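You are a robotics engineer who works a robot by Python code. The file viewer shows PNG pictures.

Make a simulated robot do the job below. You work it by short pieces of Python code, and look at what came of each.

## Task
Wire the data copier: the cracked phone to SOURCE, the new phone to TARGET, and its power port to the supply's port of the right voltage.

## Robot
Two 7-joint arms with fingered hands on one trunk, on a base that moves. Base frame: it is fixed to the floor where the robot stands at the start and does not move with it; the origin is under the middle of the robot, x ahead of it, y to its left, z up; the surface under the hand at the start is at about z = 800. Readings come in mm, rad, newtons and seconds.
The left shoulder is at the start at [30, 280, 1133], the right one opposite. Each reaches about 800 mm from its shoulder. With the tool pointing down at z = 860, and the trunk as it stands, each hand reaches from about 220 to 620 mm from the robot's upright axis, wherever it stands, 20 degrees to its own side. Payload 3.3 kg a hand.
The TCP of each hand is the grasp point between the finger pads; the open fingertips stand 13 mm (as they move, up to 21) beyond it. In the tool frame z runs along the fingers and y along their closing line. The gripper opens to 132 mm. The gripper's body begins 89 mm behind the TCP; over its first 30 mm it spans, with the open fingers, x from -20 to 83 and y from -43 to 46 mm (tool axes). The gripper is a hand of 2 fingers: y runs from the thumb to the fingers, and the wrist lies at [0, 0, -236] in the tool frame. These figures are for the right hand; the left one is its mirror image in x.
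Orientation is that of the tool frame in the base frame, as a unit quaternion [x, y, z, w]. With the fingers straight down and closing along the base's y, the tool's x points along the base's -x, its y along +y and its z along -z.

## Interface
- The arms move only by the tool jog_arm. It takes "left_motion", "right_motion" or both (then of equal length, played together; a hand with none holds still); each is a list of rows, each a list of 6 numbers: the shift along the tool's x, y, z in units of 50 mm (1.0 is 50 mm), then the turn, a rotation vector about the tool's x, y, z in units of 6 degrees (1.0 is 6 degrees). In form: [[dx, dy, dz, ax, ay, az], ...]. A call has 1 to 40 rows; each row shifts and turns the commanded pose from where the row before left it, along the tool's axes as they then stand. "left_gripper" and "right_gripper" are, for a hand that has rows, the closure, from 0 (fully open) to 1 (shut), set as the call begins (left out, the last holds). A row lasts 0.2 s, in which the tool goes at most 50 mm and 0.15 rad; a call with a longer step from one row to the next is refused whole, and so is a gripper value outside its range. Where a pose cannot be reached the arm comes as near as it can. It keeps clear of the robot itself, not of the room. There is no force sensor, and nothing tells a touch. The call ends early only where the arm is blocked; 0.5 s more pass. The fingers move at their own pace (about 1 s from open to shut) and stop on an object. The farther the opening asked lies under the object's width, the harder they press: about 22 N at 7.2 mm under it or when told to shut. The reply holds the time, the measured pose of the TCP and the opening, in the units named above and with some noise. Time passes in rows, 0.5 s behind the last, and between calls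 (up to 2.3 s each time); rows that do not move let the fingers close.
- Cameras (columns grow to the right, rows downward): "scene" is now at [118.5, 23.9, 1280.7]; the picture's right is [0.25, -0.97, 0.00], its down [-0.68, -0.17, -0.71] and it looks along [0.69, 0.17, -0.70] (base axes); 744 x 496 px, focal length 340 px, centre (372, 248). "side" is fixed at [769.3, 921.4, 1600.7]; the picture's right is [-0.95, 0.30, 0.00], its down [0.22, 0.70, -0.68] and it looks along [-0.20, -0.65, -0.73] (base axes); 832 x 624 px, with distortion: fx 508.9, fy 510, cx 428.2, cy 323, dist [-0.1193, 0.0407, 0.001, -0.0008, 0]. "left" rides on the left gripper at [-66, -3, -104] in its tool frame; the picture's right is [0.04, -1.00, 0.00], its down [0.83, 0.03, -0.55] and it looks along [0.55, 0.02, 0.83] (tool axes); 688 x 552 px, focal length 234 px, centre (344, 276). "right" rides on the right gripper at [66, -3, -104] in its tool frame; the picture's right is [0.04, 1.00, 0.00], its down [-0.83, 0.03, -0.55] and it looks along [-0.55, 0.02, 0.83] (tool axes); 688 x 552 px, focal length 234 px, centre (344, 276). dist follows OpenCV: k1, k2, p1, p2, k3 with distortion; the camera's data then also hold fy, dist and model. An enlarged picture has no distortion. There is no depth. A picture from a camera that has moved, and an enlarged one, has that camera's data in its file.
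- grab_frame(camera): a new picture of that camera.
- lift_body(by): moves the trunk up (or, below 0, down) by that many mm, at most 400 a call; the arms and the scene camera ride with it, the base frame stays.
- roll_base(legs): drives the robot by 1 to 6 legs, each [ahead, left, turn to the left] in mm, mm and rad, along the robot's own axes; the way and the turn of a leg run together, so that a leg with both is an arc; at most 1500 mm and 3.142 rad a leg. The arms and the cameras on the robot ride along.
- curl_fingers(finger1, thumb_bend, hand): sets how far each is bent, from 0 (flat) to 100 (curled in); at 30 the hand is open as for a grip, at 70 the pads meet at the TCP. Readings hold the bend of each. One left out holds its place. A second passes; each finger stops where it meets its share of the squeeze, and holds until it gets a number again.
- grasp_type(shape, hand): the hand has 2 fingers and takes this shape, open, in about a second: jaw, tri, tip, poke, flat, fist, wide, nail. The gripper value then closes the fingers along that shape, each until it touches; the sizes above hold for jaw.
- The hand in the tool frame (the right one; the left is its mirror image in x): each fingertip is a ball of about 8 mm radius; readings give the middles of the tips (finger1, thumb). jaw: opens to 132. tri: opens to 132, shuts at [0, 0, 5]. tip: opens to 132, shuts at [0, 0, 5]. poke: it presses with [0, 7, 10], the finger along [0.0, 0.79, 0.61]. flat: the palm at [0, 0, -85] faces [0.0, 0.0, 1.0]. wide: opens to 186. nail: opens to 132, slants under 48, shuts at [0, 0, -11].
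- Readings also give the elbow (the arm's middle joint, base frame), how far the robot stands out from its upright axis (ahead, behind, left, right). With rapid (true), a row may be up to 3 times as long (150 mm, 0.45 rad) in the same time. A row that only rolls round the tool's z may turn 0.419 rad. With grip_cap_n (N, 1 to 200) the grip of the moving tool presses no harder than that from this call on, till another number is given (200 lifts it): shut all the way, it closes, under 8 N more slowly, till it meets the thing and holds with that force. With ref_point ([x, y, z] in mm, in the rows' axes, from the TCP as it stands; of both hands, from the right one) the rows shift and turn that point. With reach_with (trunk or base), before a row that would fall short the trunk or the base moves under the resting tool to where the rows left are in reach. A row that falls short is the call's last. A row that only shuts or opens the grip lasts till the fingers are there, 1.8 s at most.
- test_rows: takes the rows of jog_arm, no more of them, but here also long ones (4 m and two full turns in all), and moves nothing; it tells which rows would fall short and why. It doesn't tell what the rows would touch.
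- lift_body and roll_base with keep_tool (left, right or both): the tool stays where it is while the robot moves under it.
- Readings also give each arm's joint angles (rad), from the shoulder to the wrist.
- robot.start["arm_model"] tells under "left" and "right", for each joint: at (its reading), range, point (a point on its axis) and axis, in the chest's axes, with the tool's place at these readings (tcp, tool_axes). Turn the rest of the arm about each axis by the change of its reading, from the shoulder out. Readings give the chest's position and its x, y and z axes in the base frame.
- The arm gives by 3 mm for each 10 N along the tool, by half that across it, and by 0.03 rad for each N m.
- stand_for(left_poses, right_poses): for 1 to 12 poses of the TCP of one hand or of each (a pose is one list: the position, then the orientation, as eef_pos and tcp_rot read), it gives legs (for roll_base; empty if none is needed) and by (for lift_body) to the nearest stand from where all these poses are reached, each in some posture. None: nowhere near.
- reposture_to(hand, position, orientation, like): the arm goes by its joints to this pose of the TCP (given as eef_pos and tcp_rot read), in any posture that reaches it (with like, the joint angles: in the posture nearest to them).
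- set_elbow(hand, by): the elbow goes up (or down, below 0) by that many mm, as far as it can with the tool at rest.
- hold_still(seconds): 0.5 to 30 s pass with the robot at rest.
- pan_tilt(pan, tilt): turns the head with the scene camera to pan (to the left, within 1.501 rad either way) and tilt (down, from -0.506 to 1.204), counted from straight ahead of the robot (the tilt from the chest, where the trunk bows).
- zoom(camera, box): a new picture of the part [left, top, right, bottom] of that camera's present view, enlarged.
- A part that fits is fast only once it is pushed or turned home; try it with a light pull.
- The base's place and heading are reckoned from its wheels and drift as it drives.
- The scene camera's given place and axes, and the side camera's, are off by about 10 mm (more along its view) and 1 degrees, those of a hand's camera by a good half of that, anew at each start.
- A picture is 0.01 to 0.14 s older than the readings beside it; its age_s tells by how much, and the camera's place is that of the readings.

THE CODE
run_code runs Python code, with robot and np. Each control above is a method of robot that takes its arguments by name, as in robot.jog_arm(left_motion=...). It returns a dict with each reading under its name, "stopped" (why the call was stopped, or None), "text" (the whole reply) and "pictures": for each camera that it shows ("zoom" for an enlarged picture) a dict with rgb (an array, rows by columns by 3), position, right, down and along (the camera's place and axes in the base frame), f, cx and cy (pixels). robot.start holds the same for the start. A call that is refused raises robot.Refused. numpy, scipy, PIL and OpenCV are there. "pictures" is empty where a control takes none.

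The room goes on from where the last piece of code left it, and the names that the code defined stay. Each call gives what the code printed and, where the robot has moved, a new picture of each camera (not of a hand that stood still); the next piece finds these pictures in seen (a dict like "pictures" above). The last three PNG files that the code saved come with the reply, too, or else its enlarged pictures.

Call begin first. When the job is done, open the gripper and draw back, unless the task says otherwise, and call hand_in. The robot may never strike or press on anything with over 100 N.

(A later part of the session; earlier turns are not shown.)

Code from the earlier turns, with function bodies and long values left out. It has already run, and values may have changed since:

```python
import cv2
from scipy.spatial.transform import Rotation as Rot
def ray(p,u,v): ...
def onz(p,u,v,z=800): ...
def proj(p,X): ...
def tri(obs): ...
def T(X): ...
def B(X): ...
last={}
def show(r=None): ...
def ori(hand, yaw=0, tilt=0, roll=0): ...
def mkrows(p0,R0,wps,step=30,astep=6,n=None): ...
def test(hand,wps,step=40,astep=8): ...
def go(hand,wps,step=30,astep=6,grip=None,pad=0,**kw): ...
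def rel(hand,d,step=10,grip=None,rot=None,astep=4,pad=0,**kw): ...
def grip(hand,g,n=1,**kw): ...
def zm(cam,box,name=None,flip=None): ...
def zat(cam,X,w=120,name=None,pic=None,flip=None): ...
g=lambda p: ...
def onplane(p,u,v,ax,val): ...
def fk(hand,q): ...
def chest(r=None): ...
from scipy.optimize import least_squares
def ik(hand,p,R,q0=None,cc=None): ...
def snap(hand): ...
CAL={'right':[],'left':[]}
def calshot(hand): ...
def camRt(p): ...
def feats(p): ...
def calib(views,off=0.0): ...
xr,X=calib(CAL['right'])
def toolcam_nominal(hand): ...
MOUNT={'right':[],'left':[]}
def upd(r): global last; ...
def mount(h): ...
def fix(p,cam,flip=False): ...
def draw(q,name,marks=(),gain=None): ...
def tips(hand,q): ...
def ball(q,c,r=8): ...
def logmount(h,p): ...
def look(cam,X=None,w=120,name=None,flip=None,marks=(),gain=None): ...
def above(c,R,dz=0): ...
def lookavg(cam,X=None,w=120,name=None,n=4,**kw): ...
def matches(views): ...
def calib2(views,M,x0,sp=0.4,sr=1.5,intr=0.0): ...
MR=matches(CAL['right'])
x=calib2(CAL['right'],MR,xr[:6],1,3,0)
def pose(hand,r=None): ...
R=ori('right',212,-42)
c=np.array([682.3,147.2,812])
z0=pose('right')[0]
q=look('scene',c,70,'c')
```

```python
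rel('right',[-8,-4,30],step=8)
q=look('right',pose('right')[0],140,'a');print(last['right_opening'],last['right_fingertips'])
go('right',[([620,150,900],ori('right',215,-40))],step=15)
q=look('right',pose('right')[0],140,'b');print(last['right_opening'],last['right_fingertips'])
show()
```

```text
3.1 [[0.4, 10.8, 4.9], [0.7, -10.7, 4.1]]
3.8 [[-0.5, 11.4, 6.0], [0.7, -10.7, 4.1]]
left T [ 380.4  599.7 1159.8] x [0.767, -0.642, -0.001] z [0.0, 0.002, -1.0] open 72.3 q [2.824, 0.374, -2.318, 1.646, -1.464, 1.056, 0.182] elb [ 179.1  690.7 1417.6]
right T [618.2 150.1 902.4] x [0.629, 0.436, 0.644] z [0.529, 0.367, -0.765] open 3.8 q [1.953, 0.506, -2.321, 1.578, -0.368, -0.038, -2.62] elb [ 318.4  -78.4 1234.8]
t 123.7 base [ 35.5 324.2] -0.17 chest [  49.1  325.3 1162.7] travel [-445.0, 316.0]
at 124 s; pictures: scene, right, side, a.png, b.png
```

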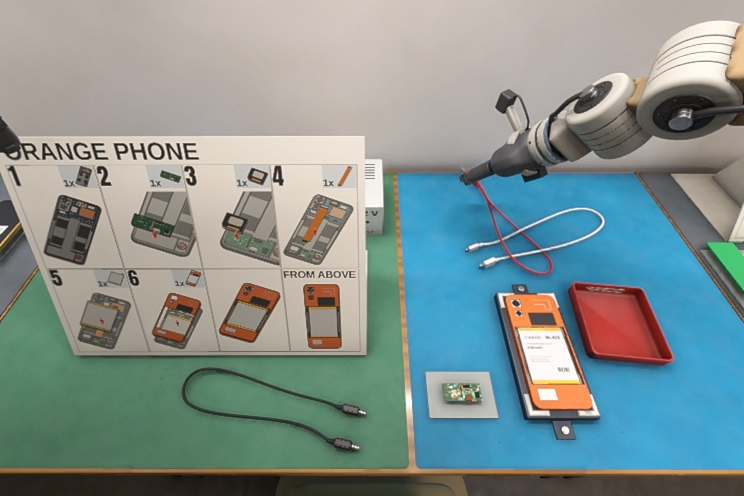

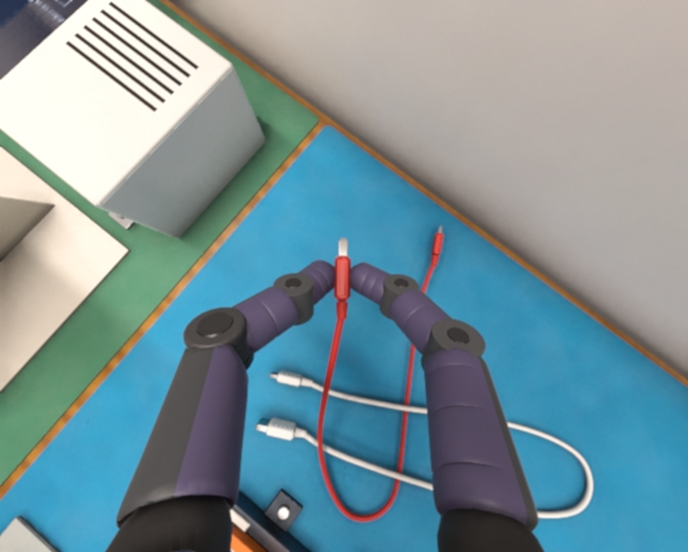

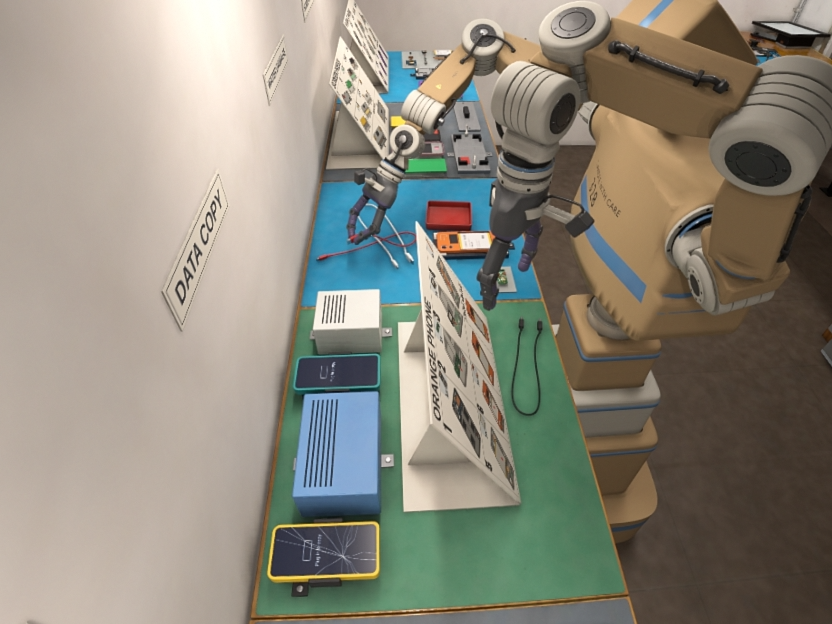

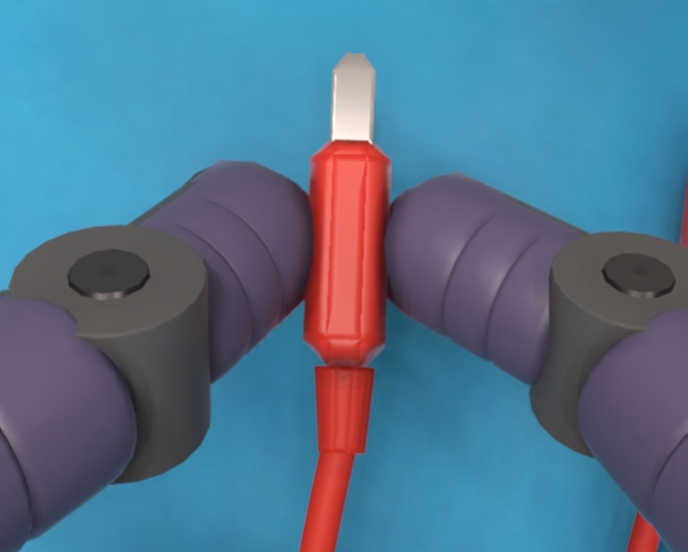

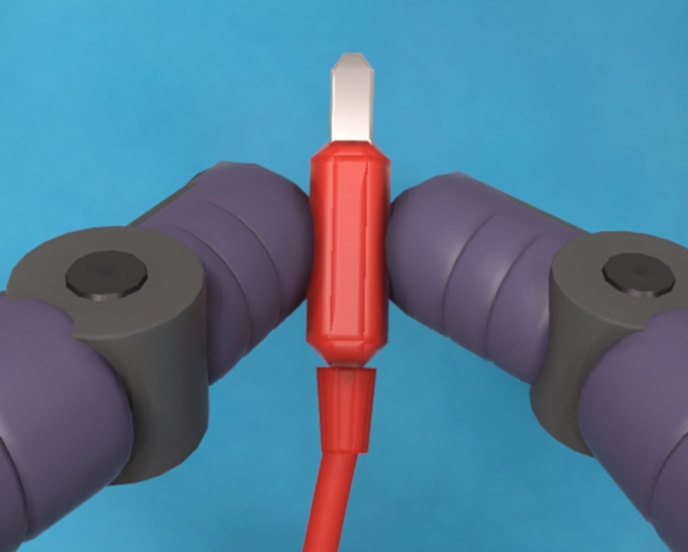

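```python
go('right',[([530,190,900],ori('right',228,-40)),([440,225,860],ori('right',235,-38))],step=15)
show()
q=look('right',pose('right')[0],140,'a');print(last['right_opening'],last['right_fingertips'])
```

```text
left T [ 380.8  599.7 1159.6] x [0.767, -0.642, -0.001] z [0.0, 0.002, -1.0] open 72.3 q [2.817, 0.38, -2.313, 1.655, -1.459, 1.047, 0.195] elb [ 178.3  694.9 1419.9]
right T [439.8 226.6 860.9] x [0.452, 0.644, 0.617] z [0.356, 0.504, -0.787] open 3.9 q [1.866, 0.59, -2.251, 2.149, -0.384, -0.377, -2.794] elb [ 312.9 -100.5 1216. ]
t 128.2 base [ 35.5 324.2] -0.17 chest [  47.8  325.  1165.3] travel [-445.0, 316.0]
3.9 [[-0.5, 9.6, 5.2], [0.7, -10.7, 4.1]]
at 128 s; pictures: scene, right, side, a.png
```

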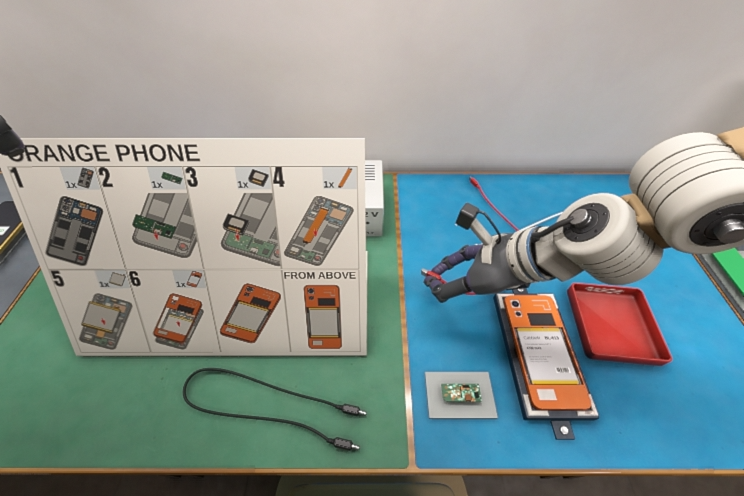

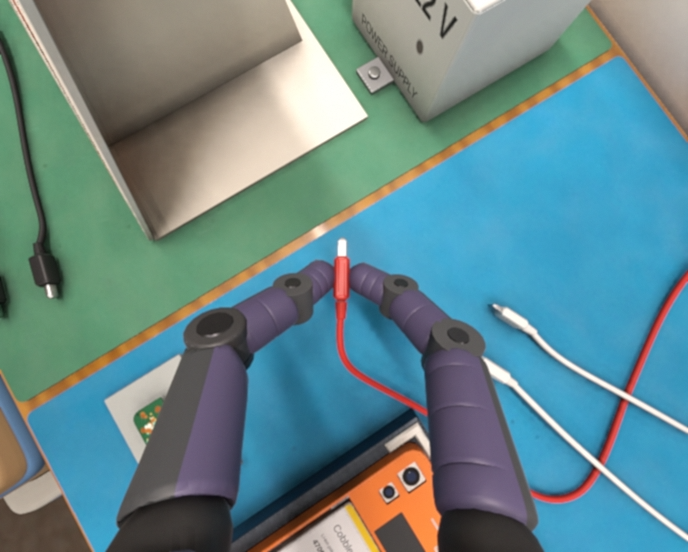

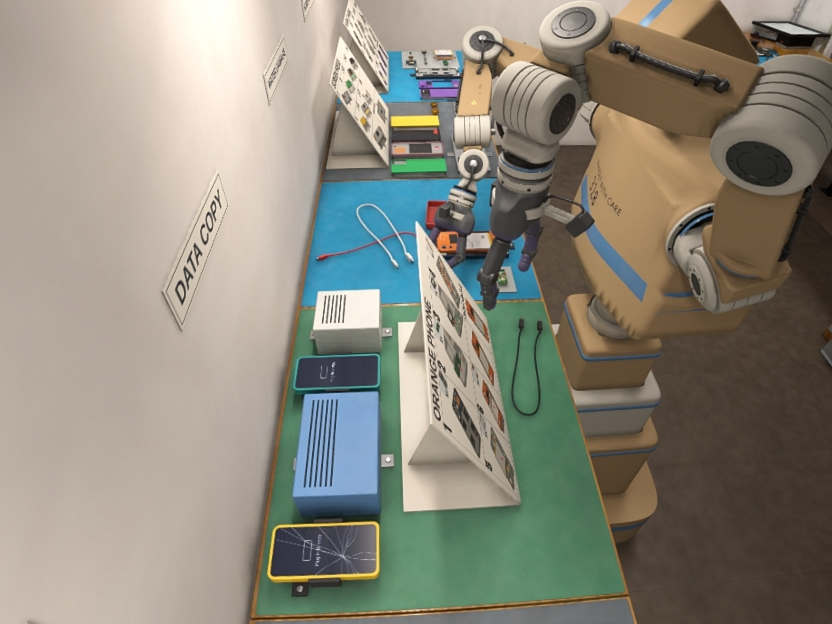

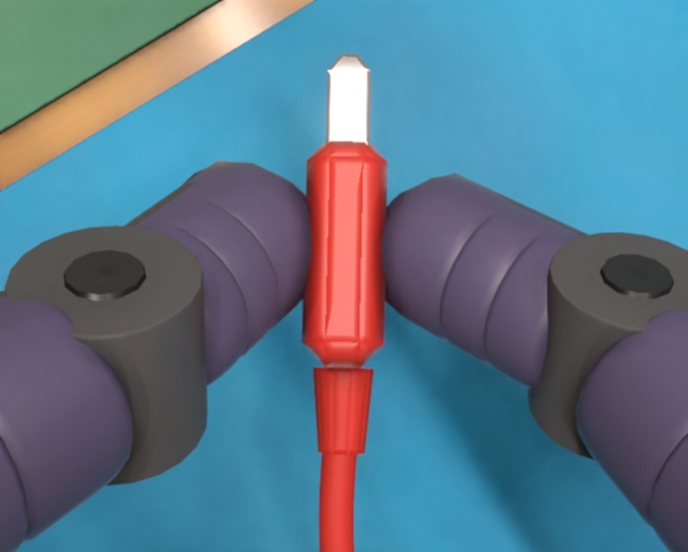

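```python
def ontool(q,u,v,ax,val):
    o,d=ray(q,u,v); o=q['toolR'].T@(o-q['toolp']); d=q['toolR'].T@d
    return o+d*(val-o[ax])/d[ax]
q=look('right',flip=False)
for uv in [(293,283),(401,283),(215,323),(457,334)]: print([ontool(q,*uv,0,x) for x in (9,12)])
p,R=pose('right')
ax=np.array([np.cos(np.radians(55)),np.sin(np.radians(55)),0])
for s in (40,-40):
    R1=Rot.from_rotvec(ax*np.radians(s)).as_matrix()@ori('right',235,-42)
    qq,e,pts=ik('right',[430,235,830],R1); print(s,round(e,1),np.round(qq,2).tolist(),pts[3],pts[5])
```

```text
[array([  9. , -21.1, -14.5]), array([ 12. , -20.1, -18.7])]
[array([  9. ,  26.7, -10.9]), array([ 12. ,  25.3, -15.2])]
[array([  9. , -42.8, -40. ]), array([ 12. , -40.6, -42.9])]
[array([  9. ,  40.4, -40.4]), array([ 12. ,  38.3, -43.3])]
40 0.0 [1.53, 0.7, -2.16, 1.67, -0.12, 0.43, -2.73] [ 300.8 -125.2 1132.2] [431.8  40.8 964.7]
-40 0.0 [1.42, 0.33, -2.1, 2.21, -0.72, -1.43, -2.97] [ 340.5  -27.  1099.9] [246.8 170.4 964.6]
at 128 s; pictures: none, as the robot has not moved
```

```python
R1=Rot.from_rotvec(ax*np.radians(42)).as_matrix()@ori('right',235,-40)
c=np.array([440,245,820.])
go('right',[(above(c,R1,30),R1)],step=15)
go('right',[(above(c,R1),R1)],step=8)
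q=look('right',c,200,'a')
grip('right',0.9,n=3)
rel('right',[0,0,4],grip=0.82)
go('right',[(above(c,R1,50),R1),(above(c,R1,70)+[0,-30,0],ori('right',230,-20))],step=15)
q=look('right',c-[0,0,15],200,'b')
show()
```

```text
left T [ 381.4  601.3 1159.5] x [0.767, -0.642, -0.001] z [0.0, 0.002, -1.0] open 72.3 q [2.822, 0.372, -2.32, 1.644, -1.464, 1.056, 0.182] elb [ 179.5  691.7 1416.2]
right T [441.2 210.6 893.9] x [0.601, 0.722, 0.342] z [0.218, 0.263, -0.94] open 23.1 q [2.121, 0.353, -2.215, 2.021, -0.705, 0.014, -2.395] elb [ 317.5  -36.7 1286.2]
t 136.5 base [ 35.5 324.2] -0.17 chest [  48.3  326.3 1162.4] travel [-445.0, 316.0]
at 137 s; pictures: scene, right, side, a.png, b.png
```

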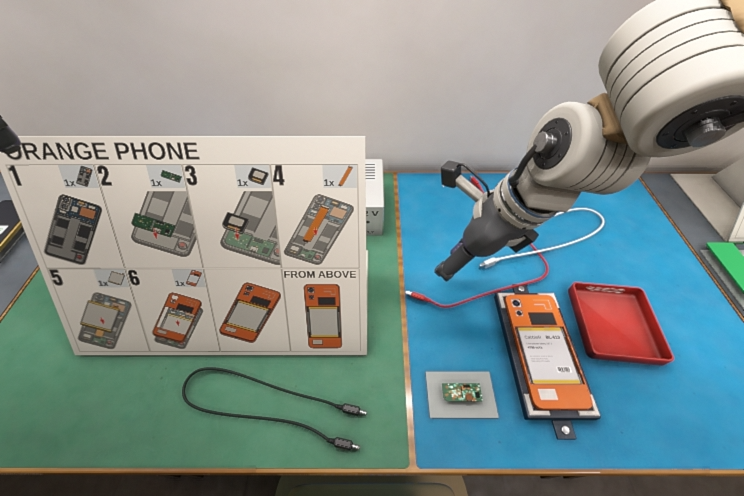

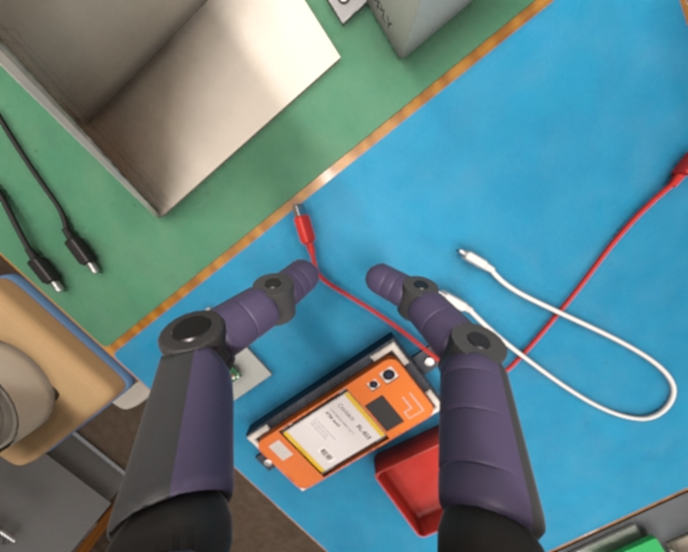

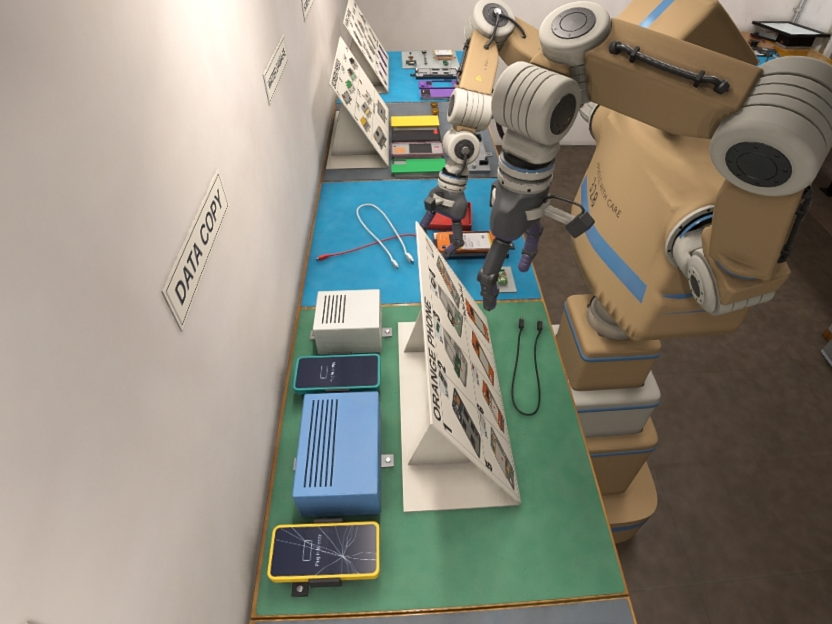

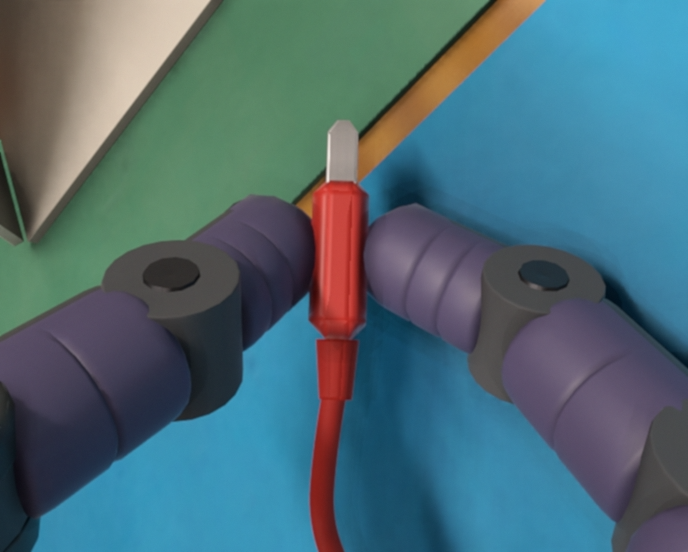

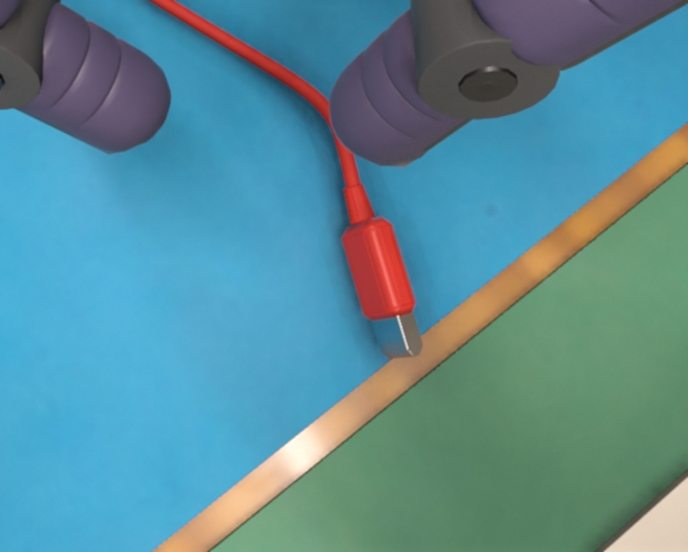

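```python
c=onz(q,378,268,808);print(c,q['position'])
q1=look('scene',c,60,'a')
q2=look('right',c,90,'b',flip=False)
```

```text
[432.5 248.4 808. ] [ 462.8  235.4 1008.7]
at 137 s; pictures: a.png, b.png
```

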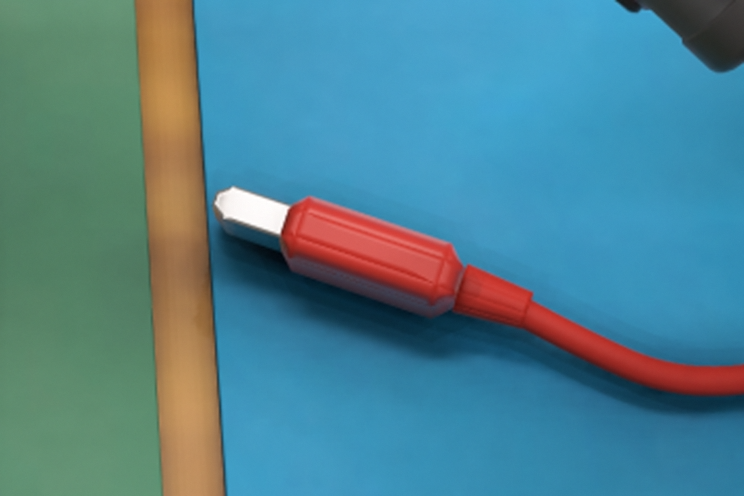

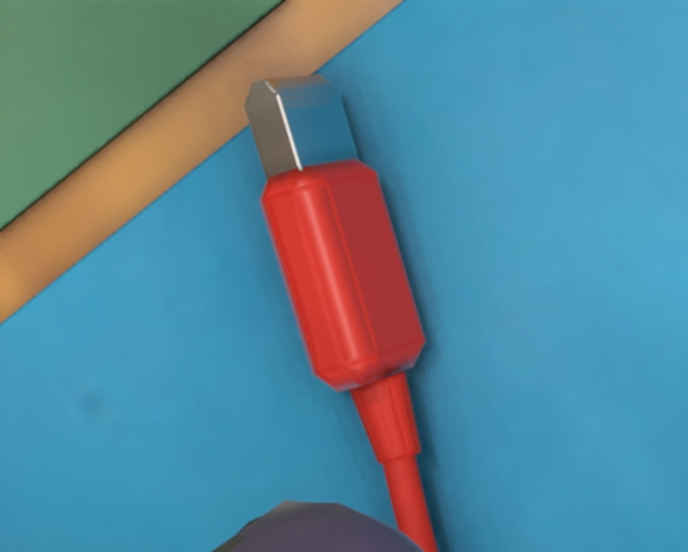

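```python
go('right',[([470,160,920],ori('right',160,0)),([480,130,850],ori('right',105,0))],grip=0.7,step=30,astep=8)
A=look('right',[490,125,808],200,'a')
print(A['position'])
```

```text
[495.6  64.9 945.7]
at 140 s; pictures: scene, right, side, a.png
```

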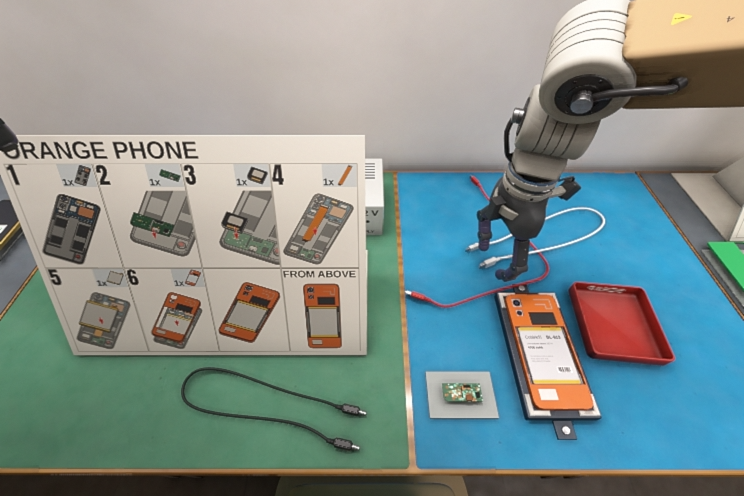

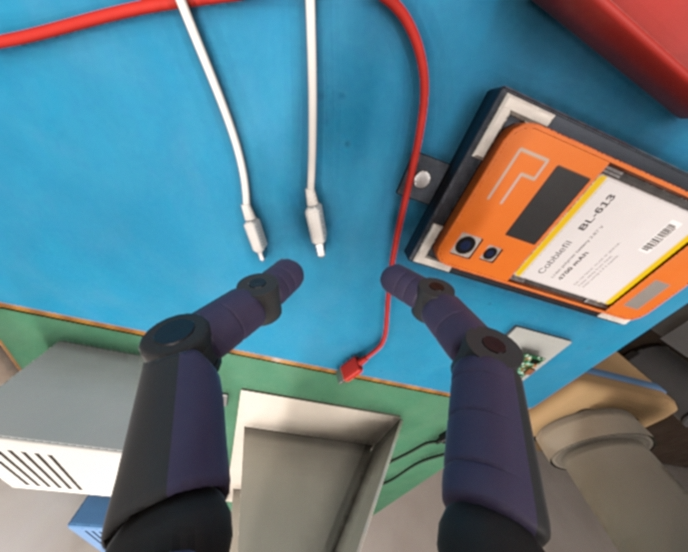

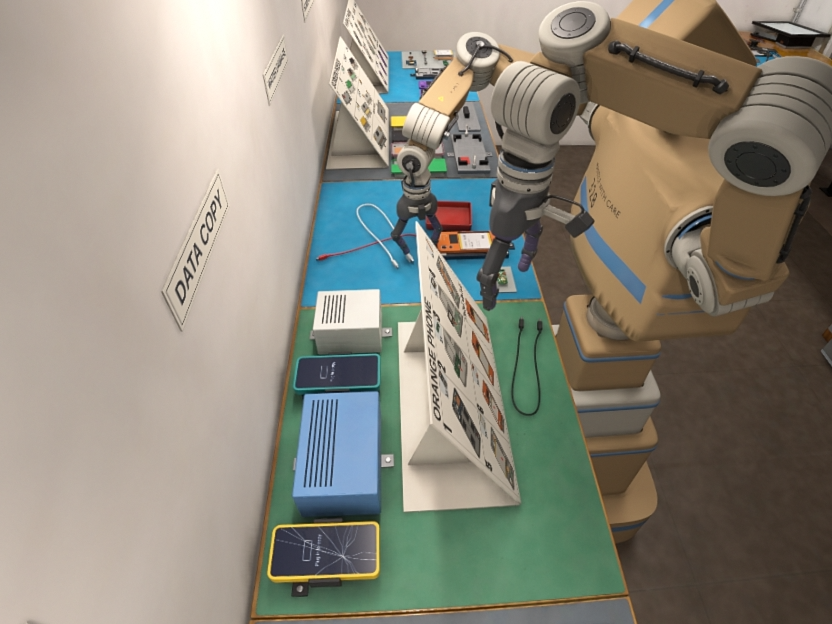

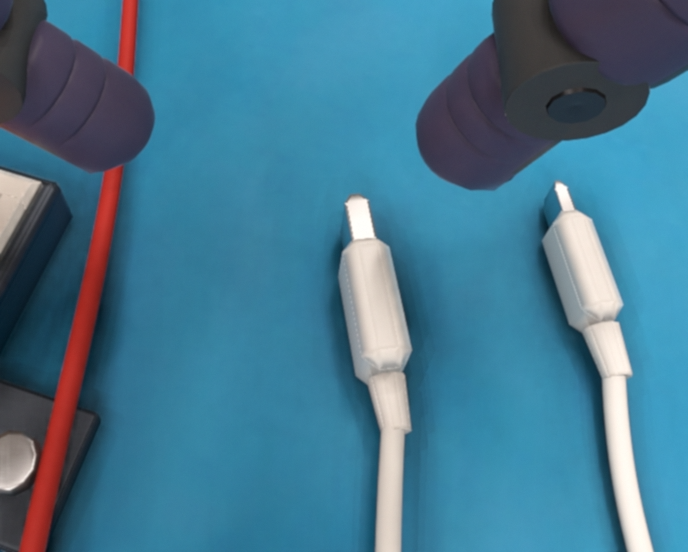

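```python
ZT=802.0
def plug_from(q,front,rear,z):
    f=onz(q,*front,z=z); b=onz(q,*rear,z=z); d=f-b
    print('front',f,'rear',b,'len',round(np.linalg.norm(d),1),'yaw',round(np.degrees(np.arctan2(d[1],d[0])),1))
    return (f+b)/2,np.degrees(np.arctan2(d[1],d[0]))
c,yw=plug_from(A,(365,243),(386,352),817)
R=ori('right',yw,0); c[2]=810.7
go('right',[(above(c,R,18),R)],grip=0.83,step=15)
go('right',[(above(c,R),R)],step=6)
q=look('right',c,150,'a'); print(pose('right')[0])
grip('right',1.0,n=6,grip_cap_n=6)
print(last['right_opening'],last['right_fingertips'])
rel('right',[0,0,24],step=6)
q=look('right',pose('right')[0],150,'b');print(last['right_opening'])
```

```text
front [492.3 128.2 817. ] rear [500.3 110.4 817. ] len 19.5 yaw 114.2
[495.8 119.  814.7]
3.3 [[0.0, 11.7, 4.2], [0.0, -8.8, 5.4]]
3.3
at 146 s; pictures: scene, right, side, a.png, b.png
```

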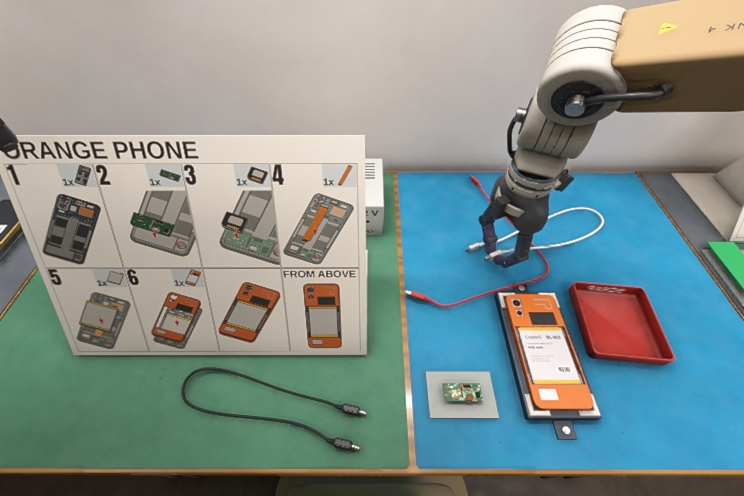

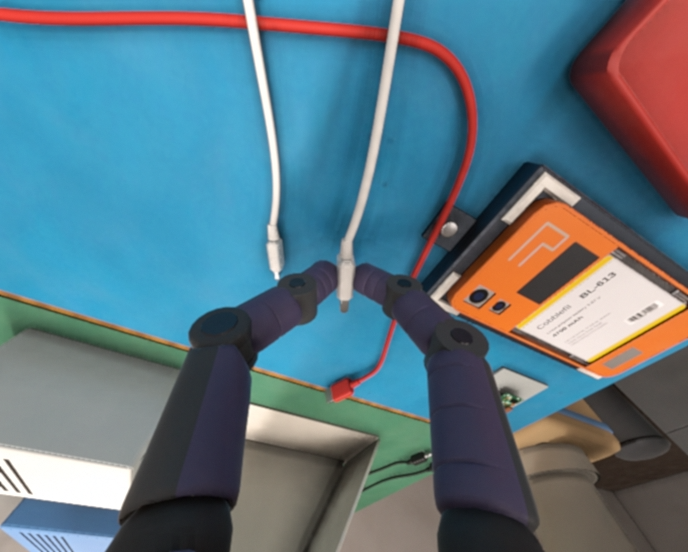

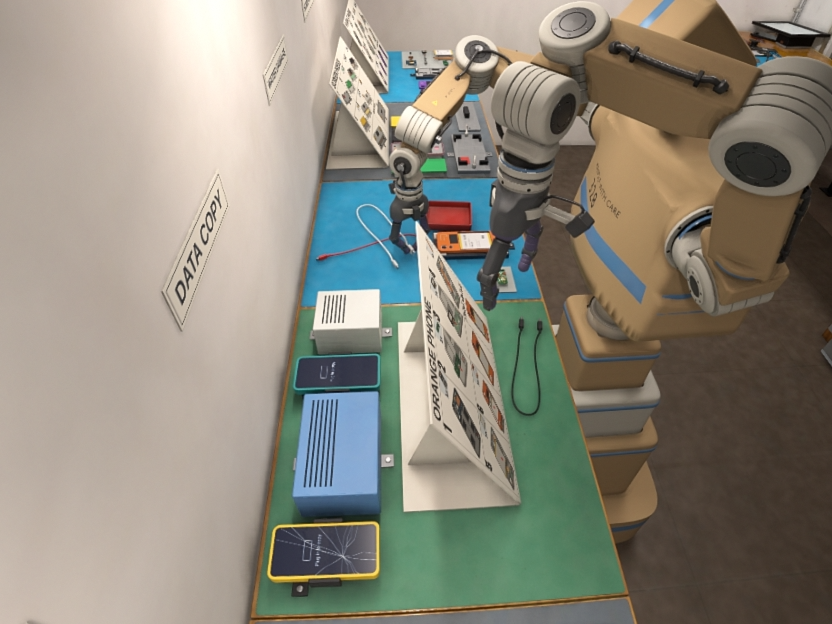

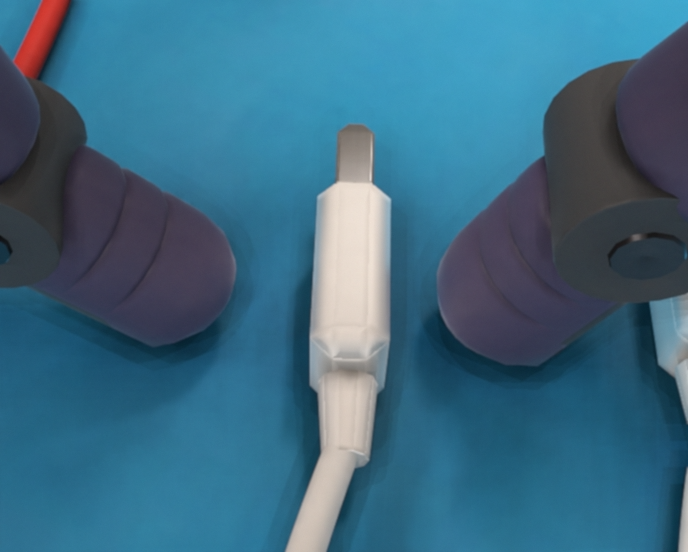

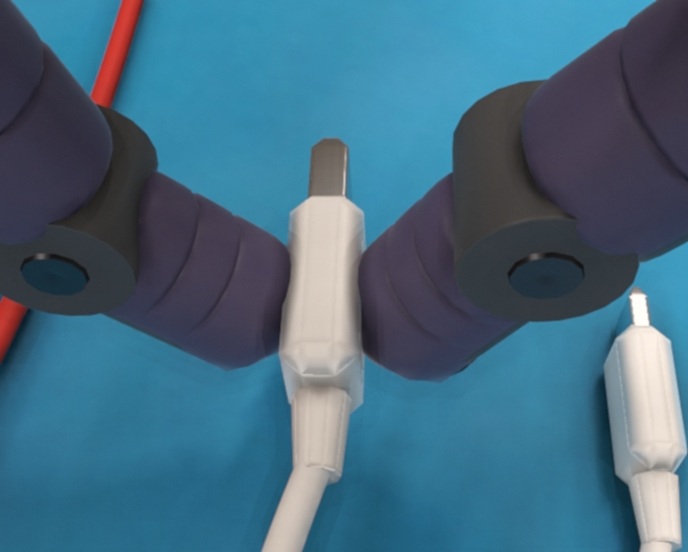

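```python
go('right',[([500,60,1000],ori('right',100,0)),([470,60,1170],ori('right',90,0))],step=20)
print(last['right_opening'])
upd(robot.lift_body(by=290))
upd(robot.hold_still(seconds=2))
show()
```

```text
NOTE ['right hand out of reach, approached as far as the arm can: row 17 (row 17: joint 3, 5 at its end (1 is at the shoulder); short by 11.0 mm and 0.017 rad)']
3.2
left T [ 380.8  600.8 1366.7] x [0.767, -0.642, -0.001] z [0.0, 0.002, -1.0] open 72.3 q [2.777, 0.354, -2.339, 1.613, -1.456, 1.061, 0.162] elb [ 174.1  689.  1626. ]
right T [ 473.4   60.  1347.2] x [0.032, -0.999, -0.005] z [0.006, 0.005, -1.0] open 3.2 q [2.515, 0.091, -2.56, 1.093, -1.463, 1.175, -1.044] elb [ 249.5   35.  1589.7]
t 155.6 base [ 35.5 324.2] -0.17 chest [  41.2  324.9 1370.1] travel [-652.0, 109.0]
at 156 s; pictures: scene, right, left, side
```

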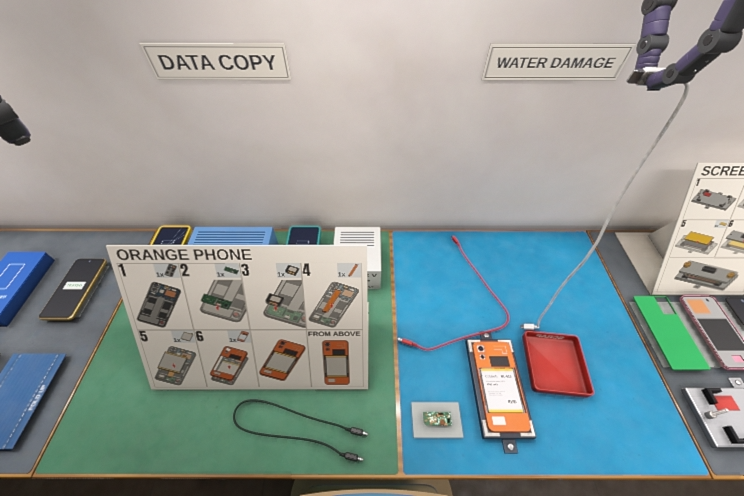

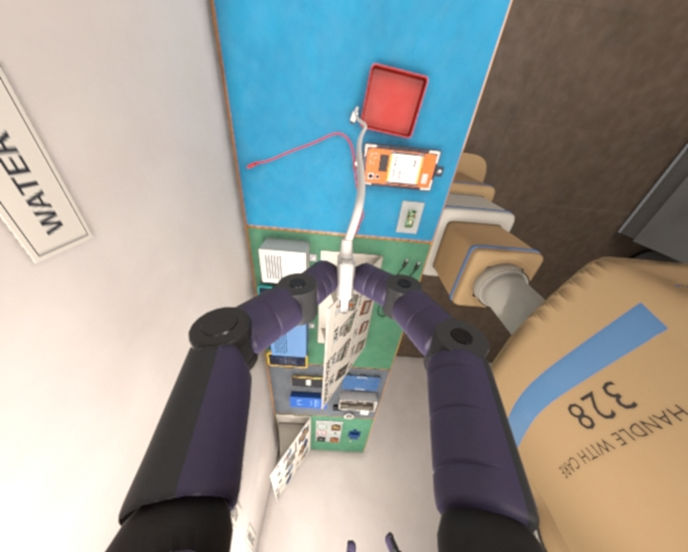

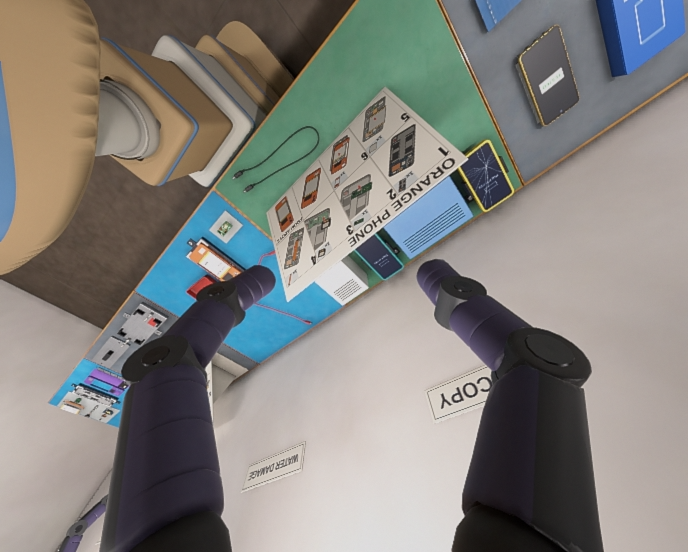

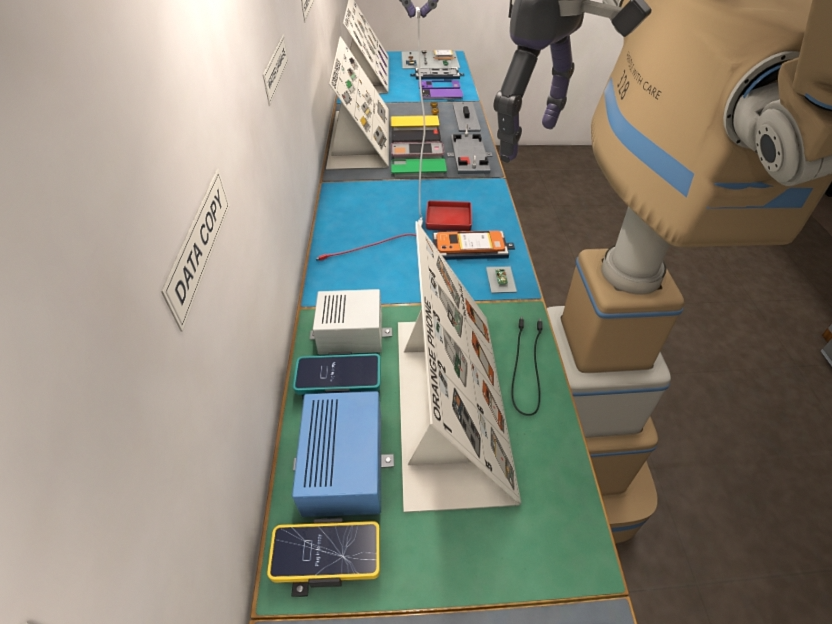

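```python
c0,C0=chest()
def plan(hand,wps,cc=None,q=None):
    for p,R in wps:
        q,e,pts=ik(hand,p,R,q,cc); print(np.array(p),round(e,1),np.round(q,2).tolist(),'elb',pts[3].round(),'wr',pts[5].round())
    return q
plan('right',[([420,100,1400],ori('right',90,25)),([350,170,1400],ori('right',90,40)),([330,300,1270],ori('right',90,30)),([320,400,1170],ori('right',90,20))],cc=(c0+[0,0,30],C0))
print()
plan('right',[([320,400,1170],ori('right',90,20)),([315,550,1020],ori('right',90,15)),([312,650,900],ori('right',90,10)),([312,720,816],ori('right',90,10))],cc=(c0+[-30,226,-120],C0))
```

```text
[ 420  100 1400] 0.0 [2.54, 0.58, -2.09, 1.46, -1.35, 1.06, -0.62] elb [ 215.  -96. 1604.] wr [ 420.    0. 1614.]
[ 350  170 1400] 0.0 [2.42, 0.92, -1.73, 1.99, -0.95, 0.89, 0.03] elb [ 194. -170. 1546.] wr [ 350.   18. 1581.]
[ 330  300 1270] 0.0 [2.16, 0.45, -1.73, 2.14, -0.8, 0.36, 0.37] elb [ 289.  -57. 1550.] wr [ 330.  182. 1475.]
[ 320  400 1170] 0.0 [2.02, -0.1, -1.83, 1.82, -0.83, 0.22, 0.46] elb [ 320.  100. 1518.] wr [ 320.  319. 1392.]

[ 320  400 1170] 0.0 [2.5, 0.64, -1.96, 2.07, -0.95, 0.75, 0.09] elb [ 187.  117. 1443.] wr [ 320.  319. 1392.]
[ 315  550 1020] 0.0 [2.1, 0.06, -1.95, 1.92, -0.81, 0.3, 0.38] elb [ 285.  280. 1389.] wr [ 315.  489. 1248.]
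[312 650 900] 0.0 [1.57, -0.37, -1.8, 1.25, -1.18, 0.05, 0.07] elb [ 289.  402. 1243.] wr [ 312.  609. 1133.]
[312 720 816] 38.8 [0.99, -0.37, -1.38, 0.95, -1.16, -0.58, -0.53] elb [ 248.  402. 1111.] wr [ 296.  623. 1040.]
at 156 s; pictures: none, as the robot has not moved
```

```python
go('right',[([465,50,1370],ori('right',90,20))],step=15)
upd(robot.lift_body(by=75))
show()
go('right',[([440,110,1445],ori('right',90,35)),([335,235,1440],ori('right',90,40))],step=15)
upd(robot.hold_still(seconds=2))
show()
```

```text
left T [ 383.1  599.1 1441. ] x [0.767, -0.642, -0.001] z [0.0, 0.002, -1.0] open 72.3 q [2.772, 0.354, -2.335, 1.609, -1.461, 1.058, 0.159] elb [ 177.   686.8 1701.1]
right T [ 463.9   49.7 1446.2] x [-0.006, -0.941, -0.337] z [0.004, 0.337, -0.941] open 3.8 q [2.574, 0.335, -2.553, 1.148, -1.292, 1.323, -0.944] elb [ 225.5  -35.1 1671.8]
t 159.5 base [ 35.5 324.2] -0.17 chest [  42.4  323.4 1444.5] travel [-727.0, 34.0]
left T [ 382.8  599.  1441.4] x [0.767, -0.642, -0.001] z [0.0, 0.002, -1.0] open 72.3 q [2.772, 0.353, -2.337, 1.607, -1.461, 1.059, 0.157] elb [ 173.8  685.4 1697.7]
right T [ 334.4  235.4 1439.8] x [-0.001, -0.766, -0.643] z [-0.002, 0.643, -0.766] open 2.5 q [2.265, 0.787, -1.501, 2.073, -0.932, 0.733, 0.265] elb [ 230.5 -140.9 1592.2]
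t 165.4 base [ 35.5 324.2] -0.17 chest [  41.7  323.8 1444.9] travel [-727.0, 34.0]
at 165 s; pictures: scene, right, left, side
```

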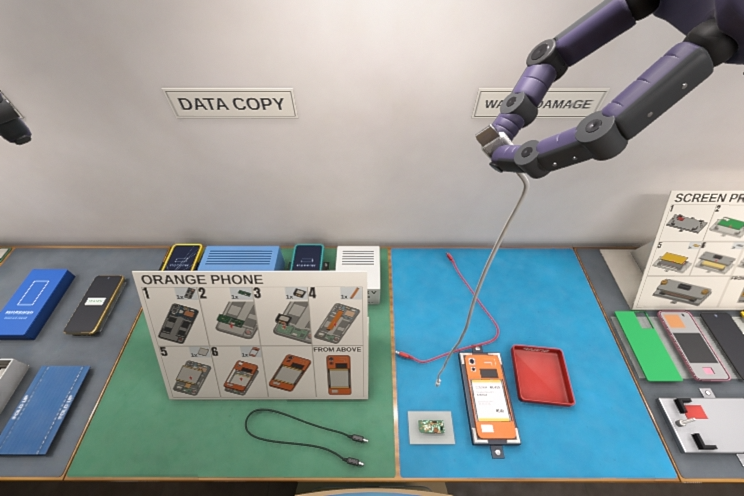

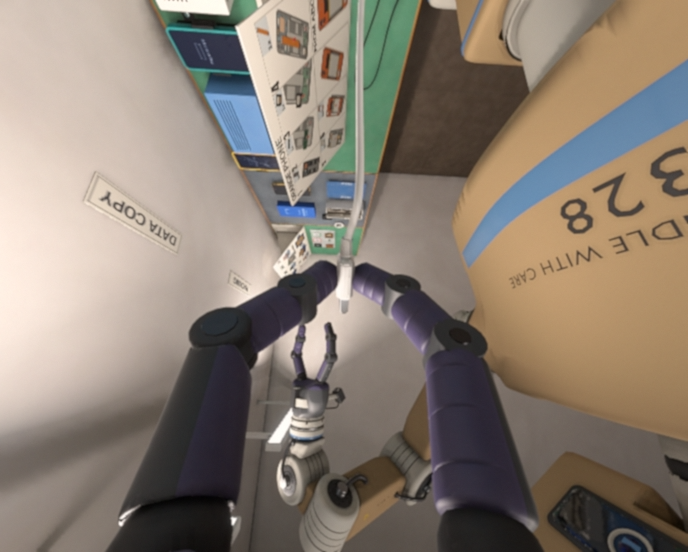

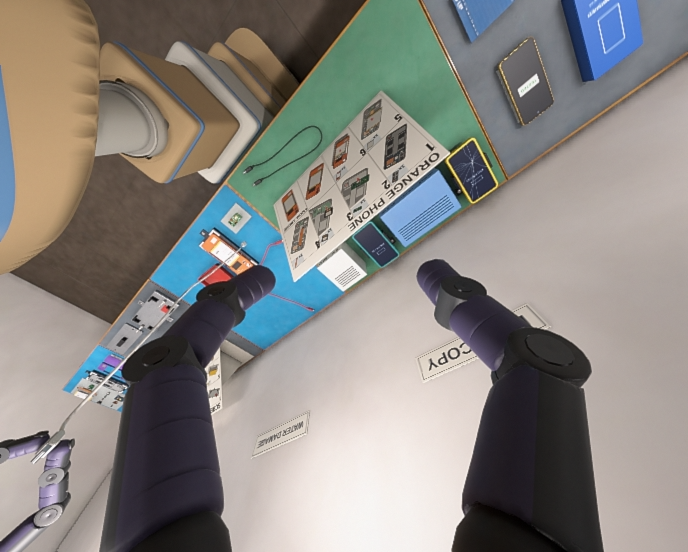

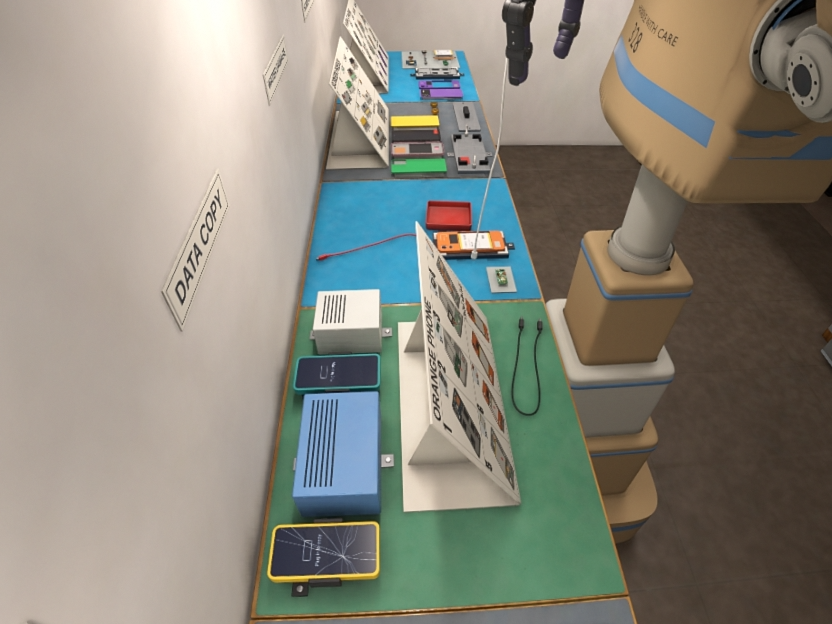

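```python
upd(robot.roll_base(legs=[[-170,170,0]],keep_tool='right'))
show()
go('right',[([345,260,1432],ori('right',0,30))],step=15,astep=4)
upd(robot.hold_still(seconds=2))
show()
```

```text
left T [ 214.8  765.7 1441.5] x [0.767, -0.642, -0.001] z [0.0, 0.002, -1.0] open 72.3 q [2.773, 0.354, -2.335, 1.611, -1.463, 1.059, 0.161] elb [   9.4  855.8 1700.1]
right T [ 338.   230.4 1440. ] x [0.001, -0.767, -0.642] z [-0.001, 0.642, -0.767] open 3.0 q [2.375, 0.483, -2.433, 0.972, -1.072, 1.447, -0.843] elb [  93.9   90.  1625.4]
t 173.4 base [-132.6  489.4] 0.34 chest [-124.6  490.2 1445.1] travel [-727.0, 34.0]
left T [ 213.9  766.1 1441.5] x [0.767, -0.642, -0.001] z [0.0, 0.002, -1.0] open 72.3 q [2.772, 0.354, -2.337, 1.609, -1.463, 1.059, 0.159] elb [  11.3  853.7 1702.3]
right T [ 342.3  260.2 1433.5] x [-0.864, -0.003, -0.503] z [0.503, -0.005, -0.864] open 3.0 q [2.58, 0.447, -2.049, 1.731, -1.253, 0.38, 1.239] elb [  49.4  103.8 1667.5]
t 181.2 base [-132.5  489.5] 0.34 chest [-124.6  491.3 1445.3] travel [-727.0, 34.0]
at 181 s; pictures: scene, right, left, side
```

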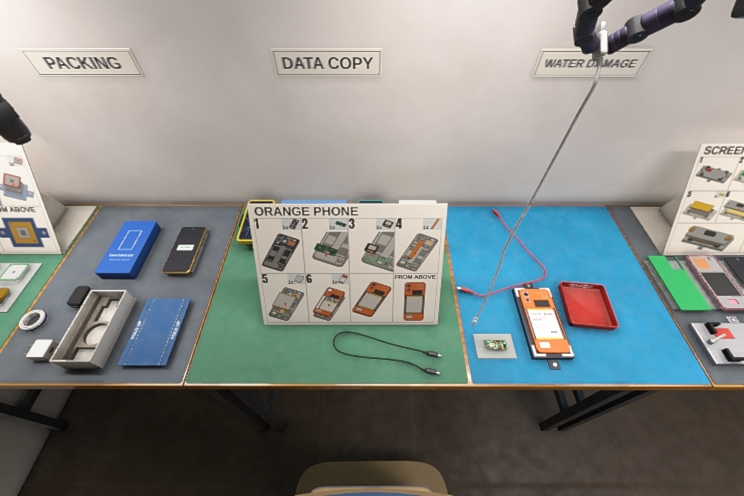

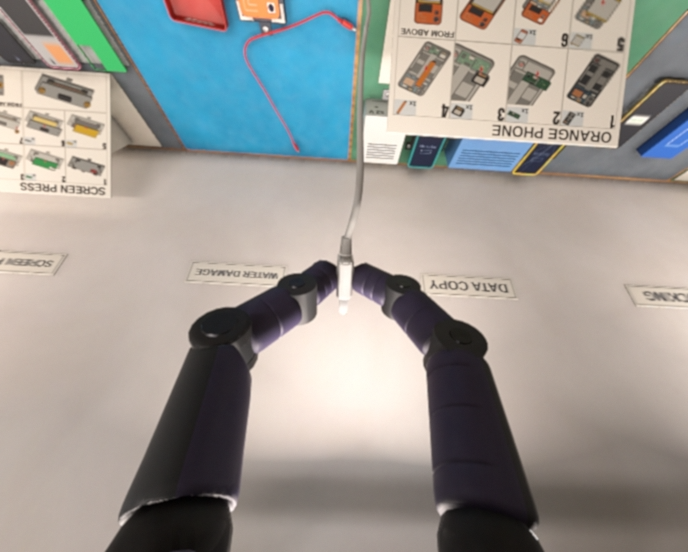

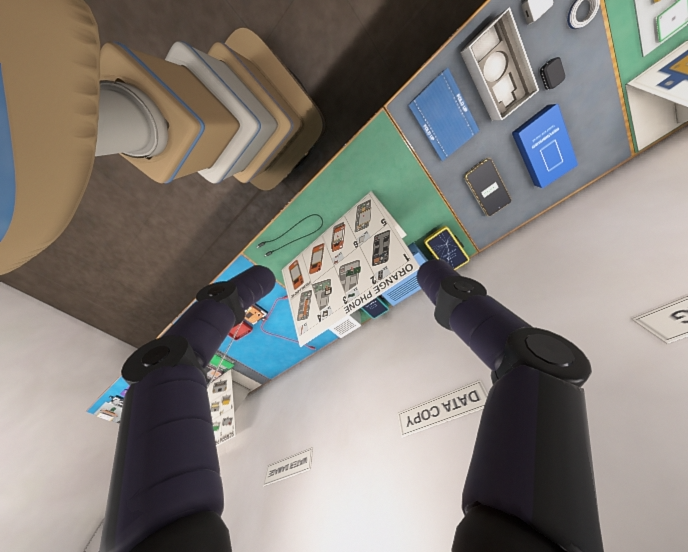

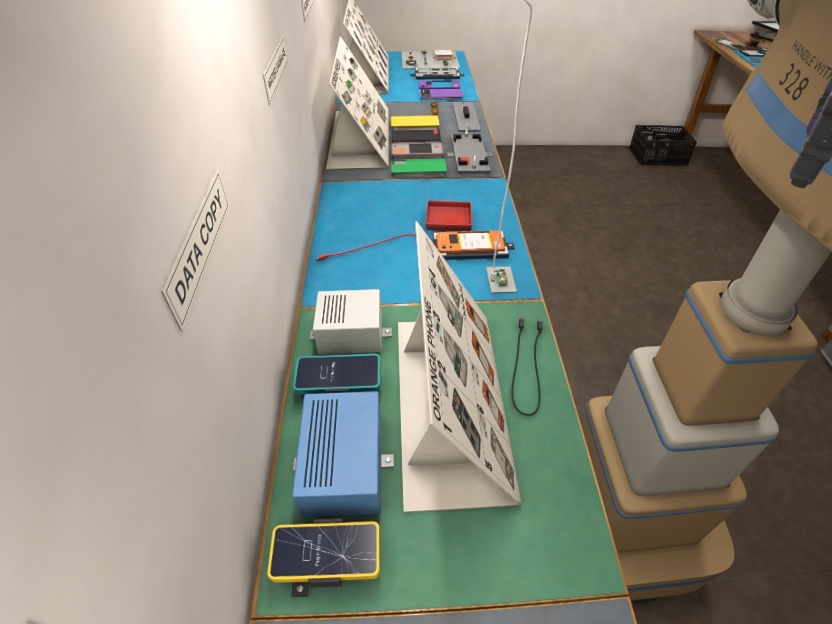

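```python
go('right',[([345,275,1395],None),([345,340,1350],ori('right',0,25)),([345,430,1265],ori('right',0,20))],step=12,astep=4)
upd(robot.roll_base(legs=[[0,280,0]],keep_tool='right'))
upd(robot.lift_body(by=-190,keep_tool='right'))
show()
go('right',[([345,640,1060],ori('right',0,15))],step=15,astep=4)
show()
q=look('scene',[315,300,805],130,'a')
```

```text
left T [ 215.  1045.7 1252.4] x [0.765, -0.644, 0.0] z [0.0, 0.0, -1.0] open 72.3 q [2.793, 0.36, -2.334, 1.623, -1.457, 1.058, 0.169] elb [  11.9 1135.6 1514.7]
right T [ 344.7  430.4 1266.1] x [-0.941, 0.004, -0.337] z [0.337, 0.004, -0.941] open 2.9 q [2.642, 0.466, -2.32, 1.323, -1.374, 0.696, 0.691] elb [  42.4  377.5 1485. ]
t 196.2 base [-128.2  767.4] -0.23 chest [-123.1  769.9 1255.5] travel [-536.0, 225.0]
left T [ 215.3 1047.1 1251.6] x [0.765, -0.644, 0.0] z [0.0, 0.0, -1.0] open 72.3 q [2.796, 0.358, -2.337, 1.62, -1.461, 1.063, 0.162] elb [   9.9 1130.8 1510. ]
right T [ 344.1  641.9 1060.8] x [-0.965, 0.004, -0.262] z [0.262, -0.0, -0.965] open 2.9 q [2.147, 0.138, -2.044, 1.567, -1.14, 0.295, 1.428] elb [ 145.5  474.3 1399.9]
t 200.7 base [-128.2  767.4] -0.23 chest [-121.2  771.8 1253.2] travel [-536.0, 225.0]
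at 201 s; pictures: scene, right, left, side, a.png
```

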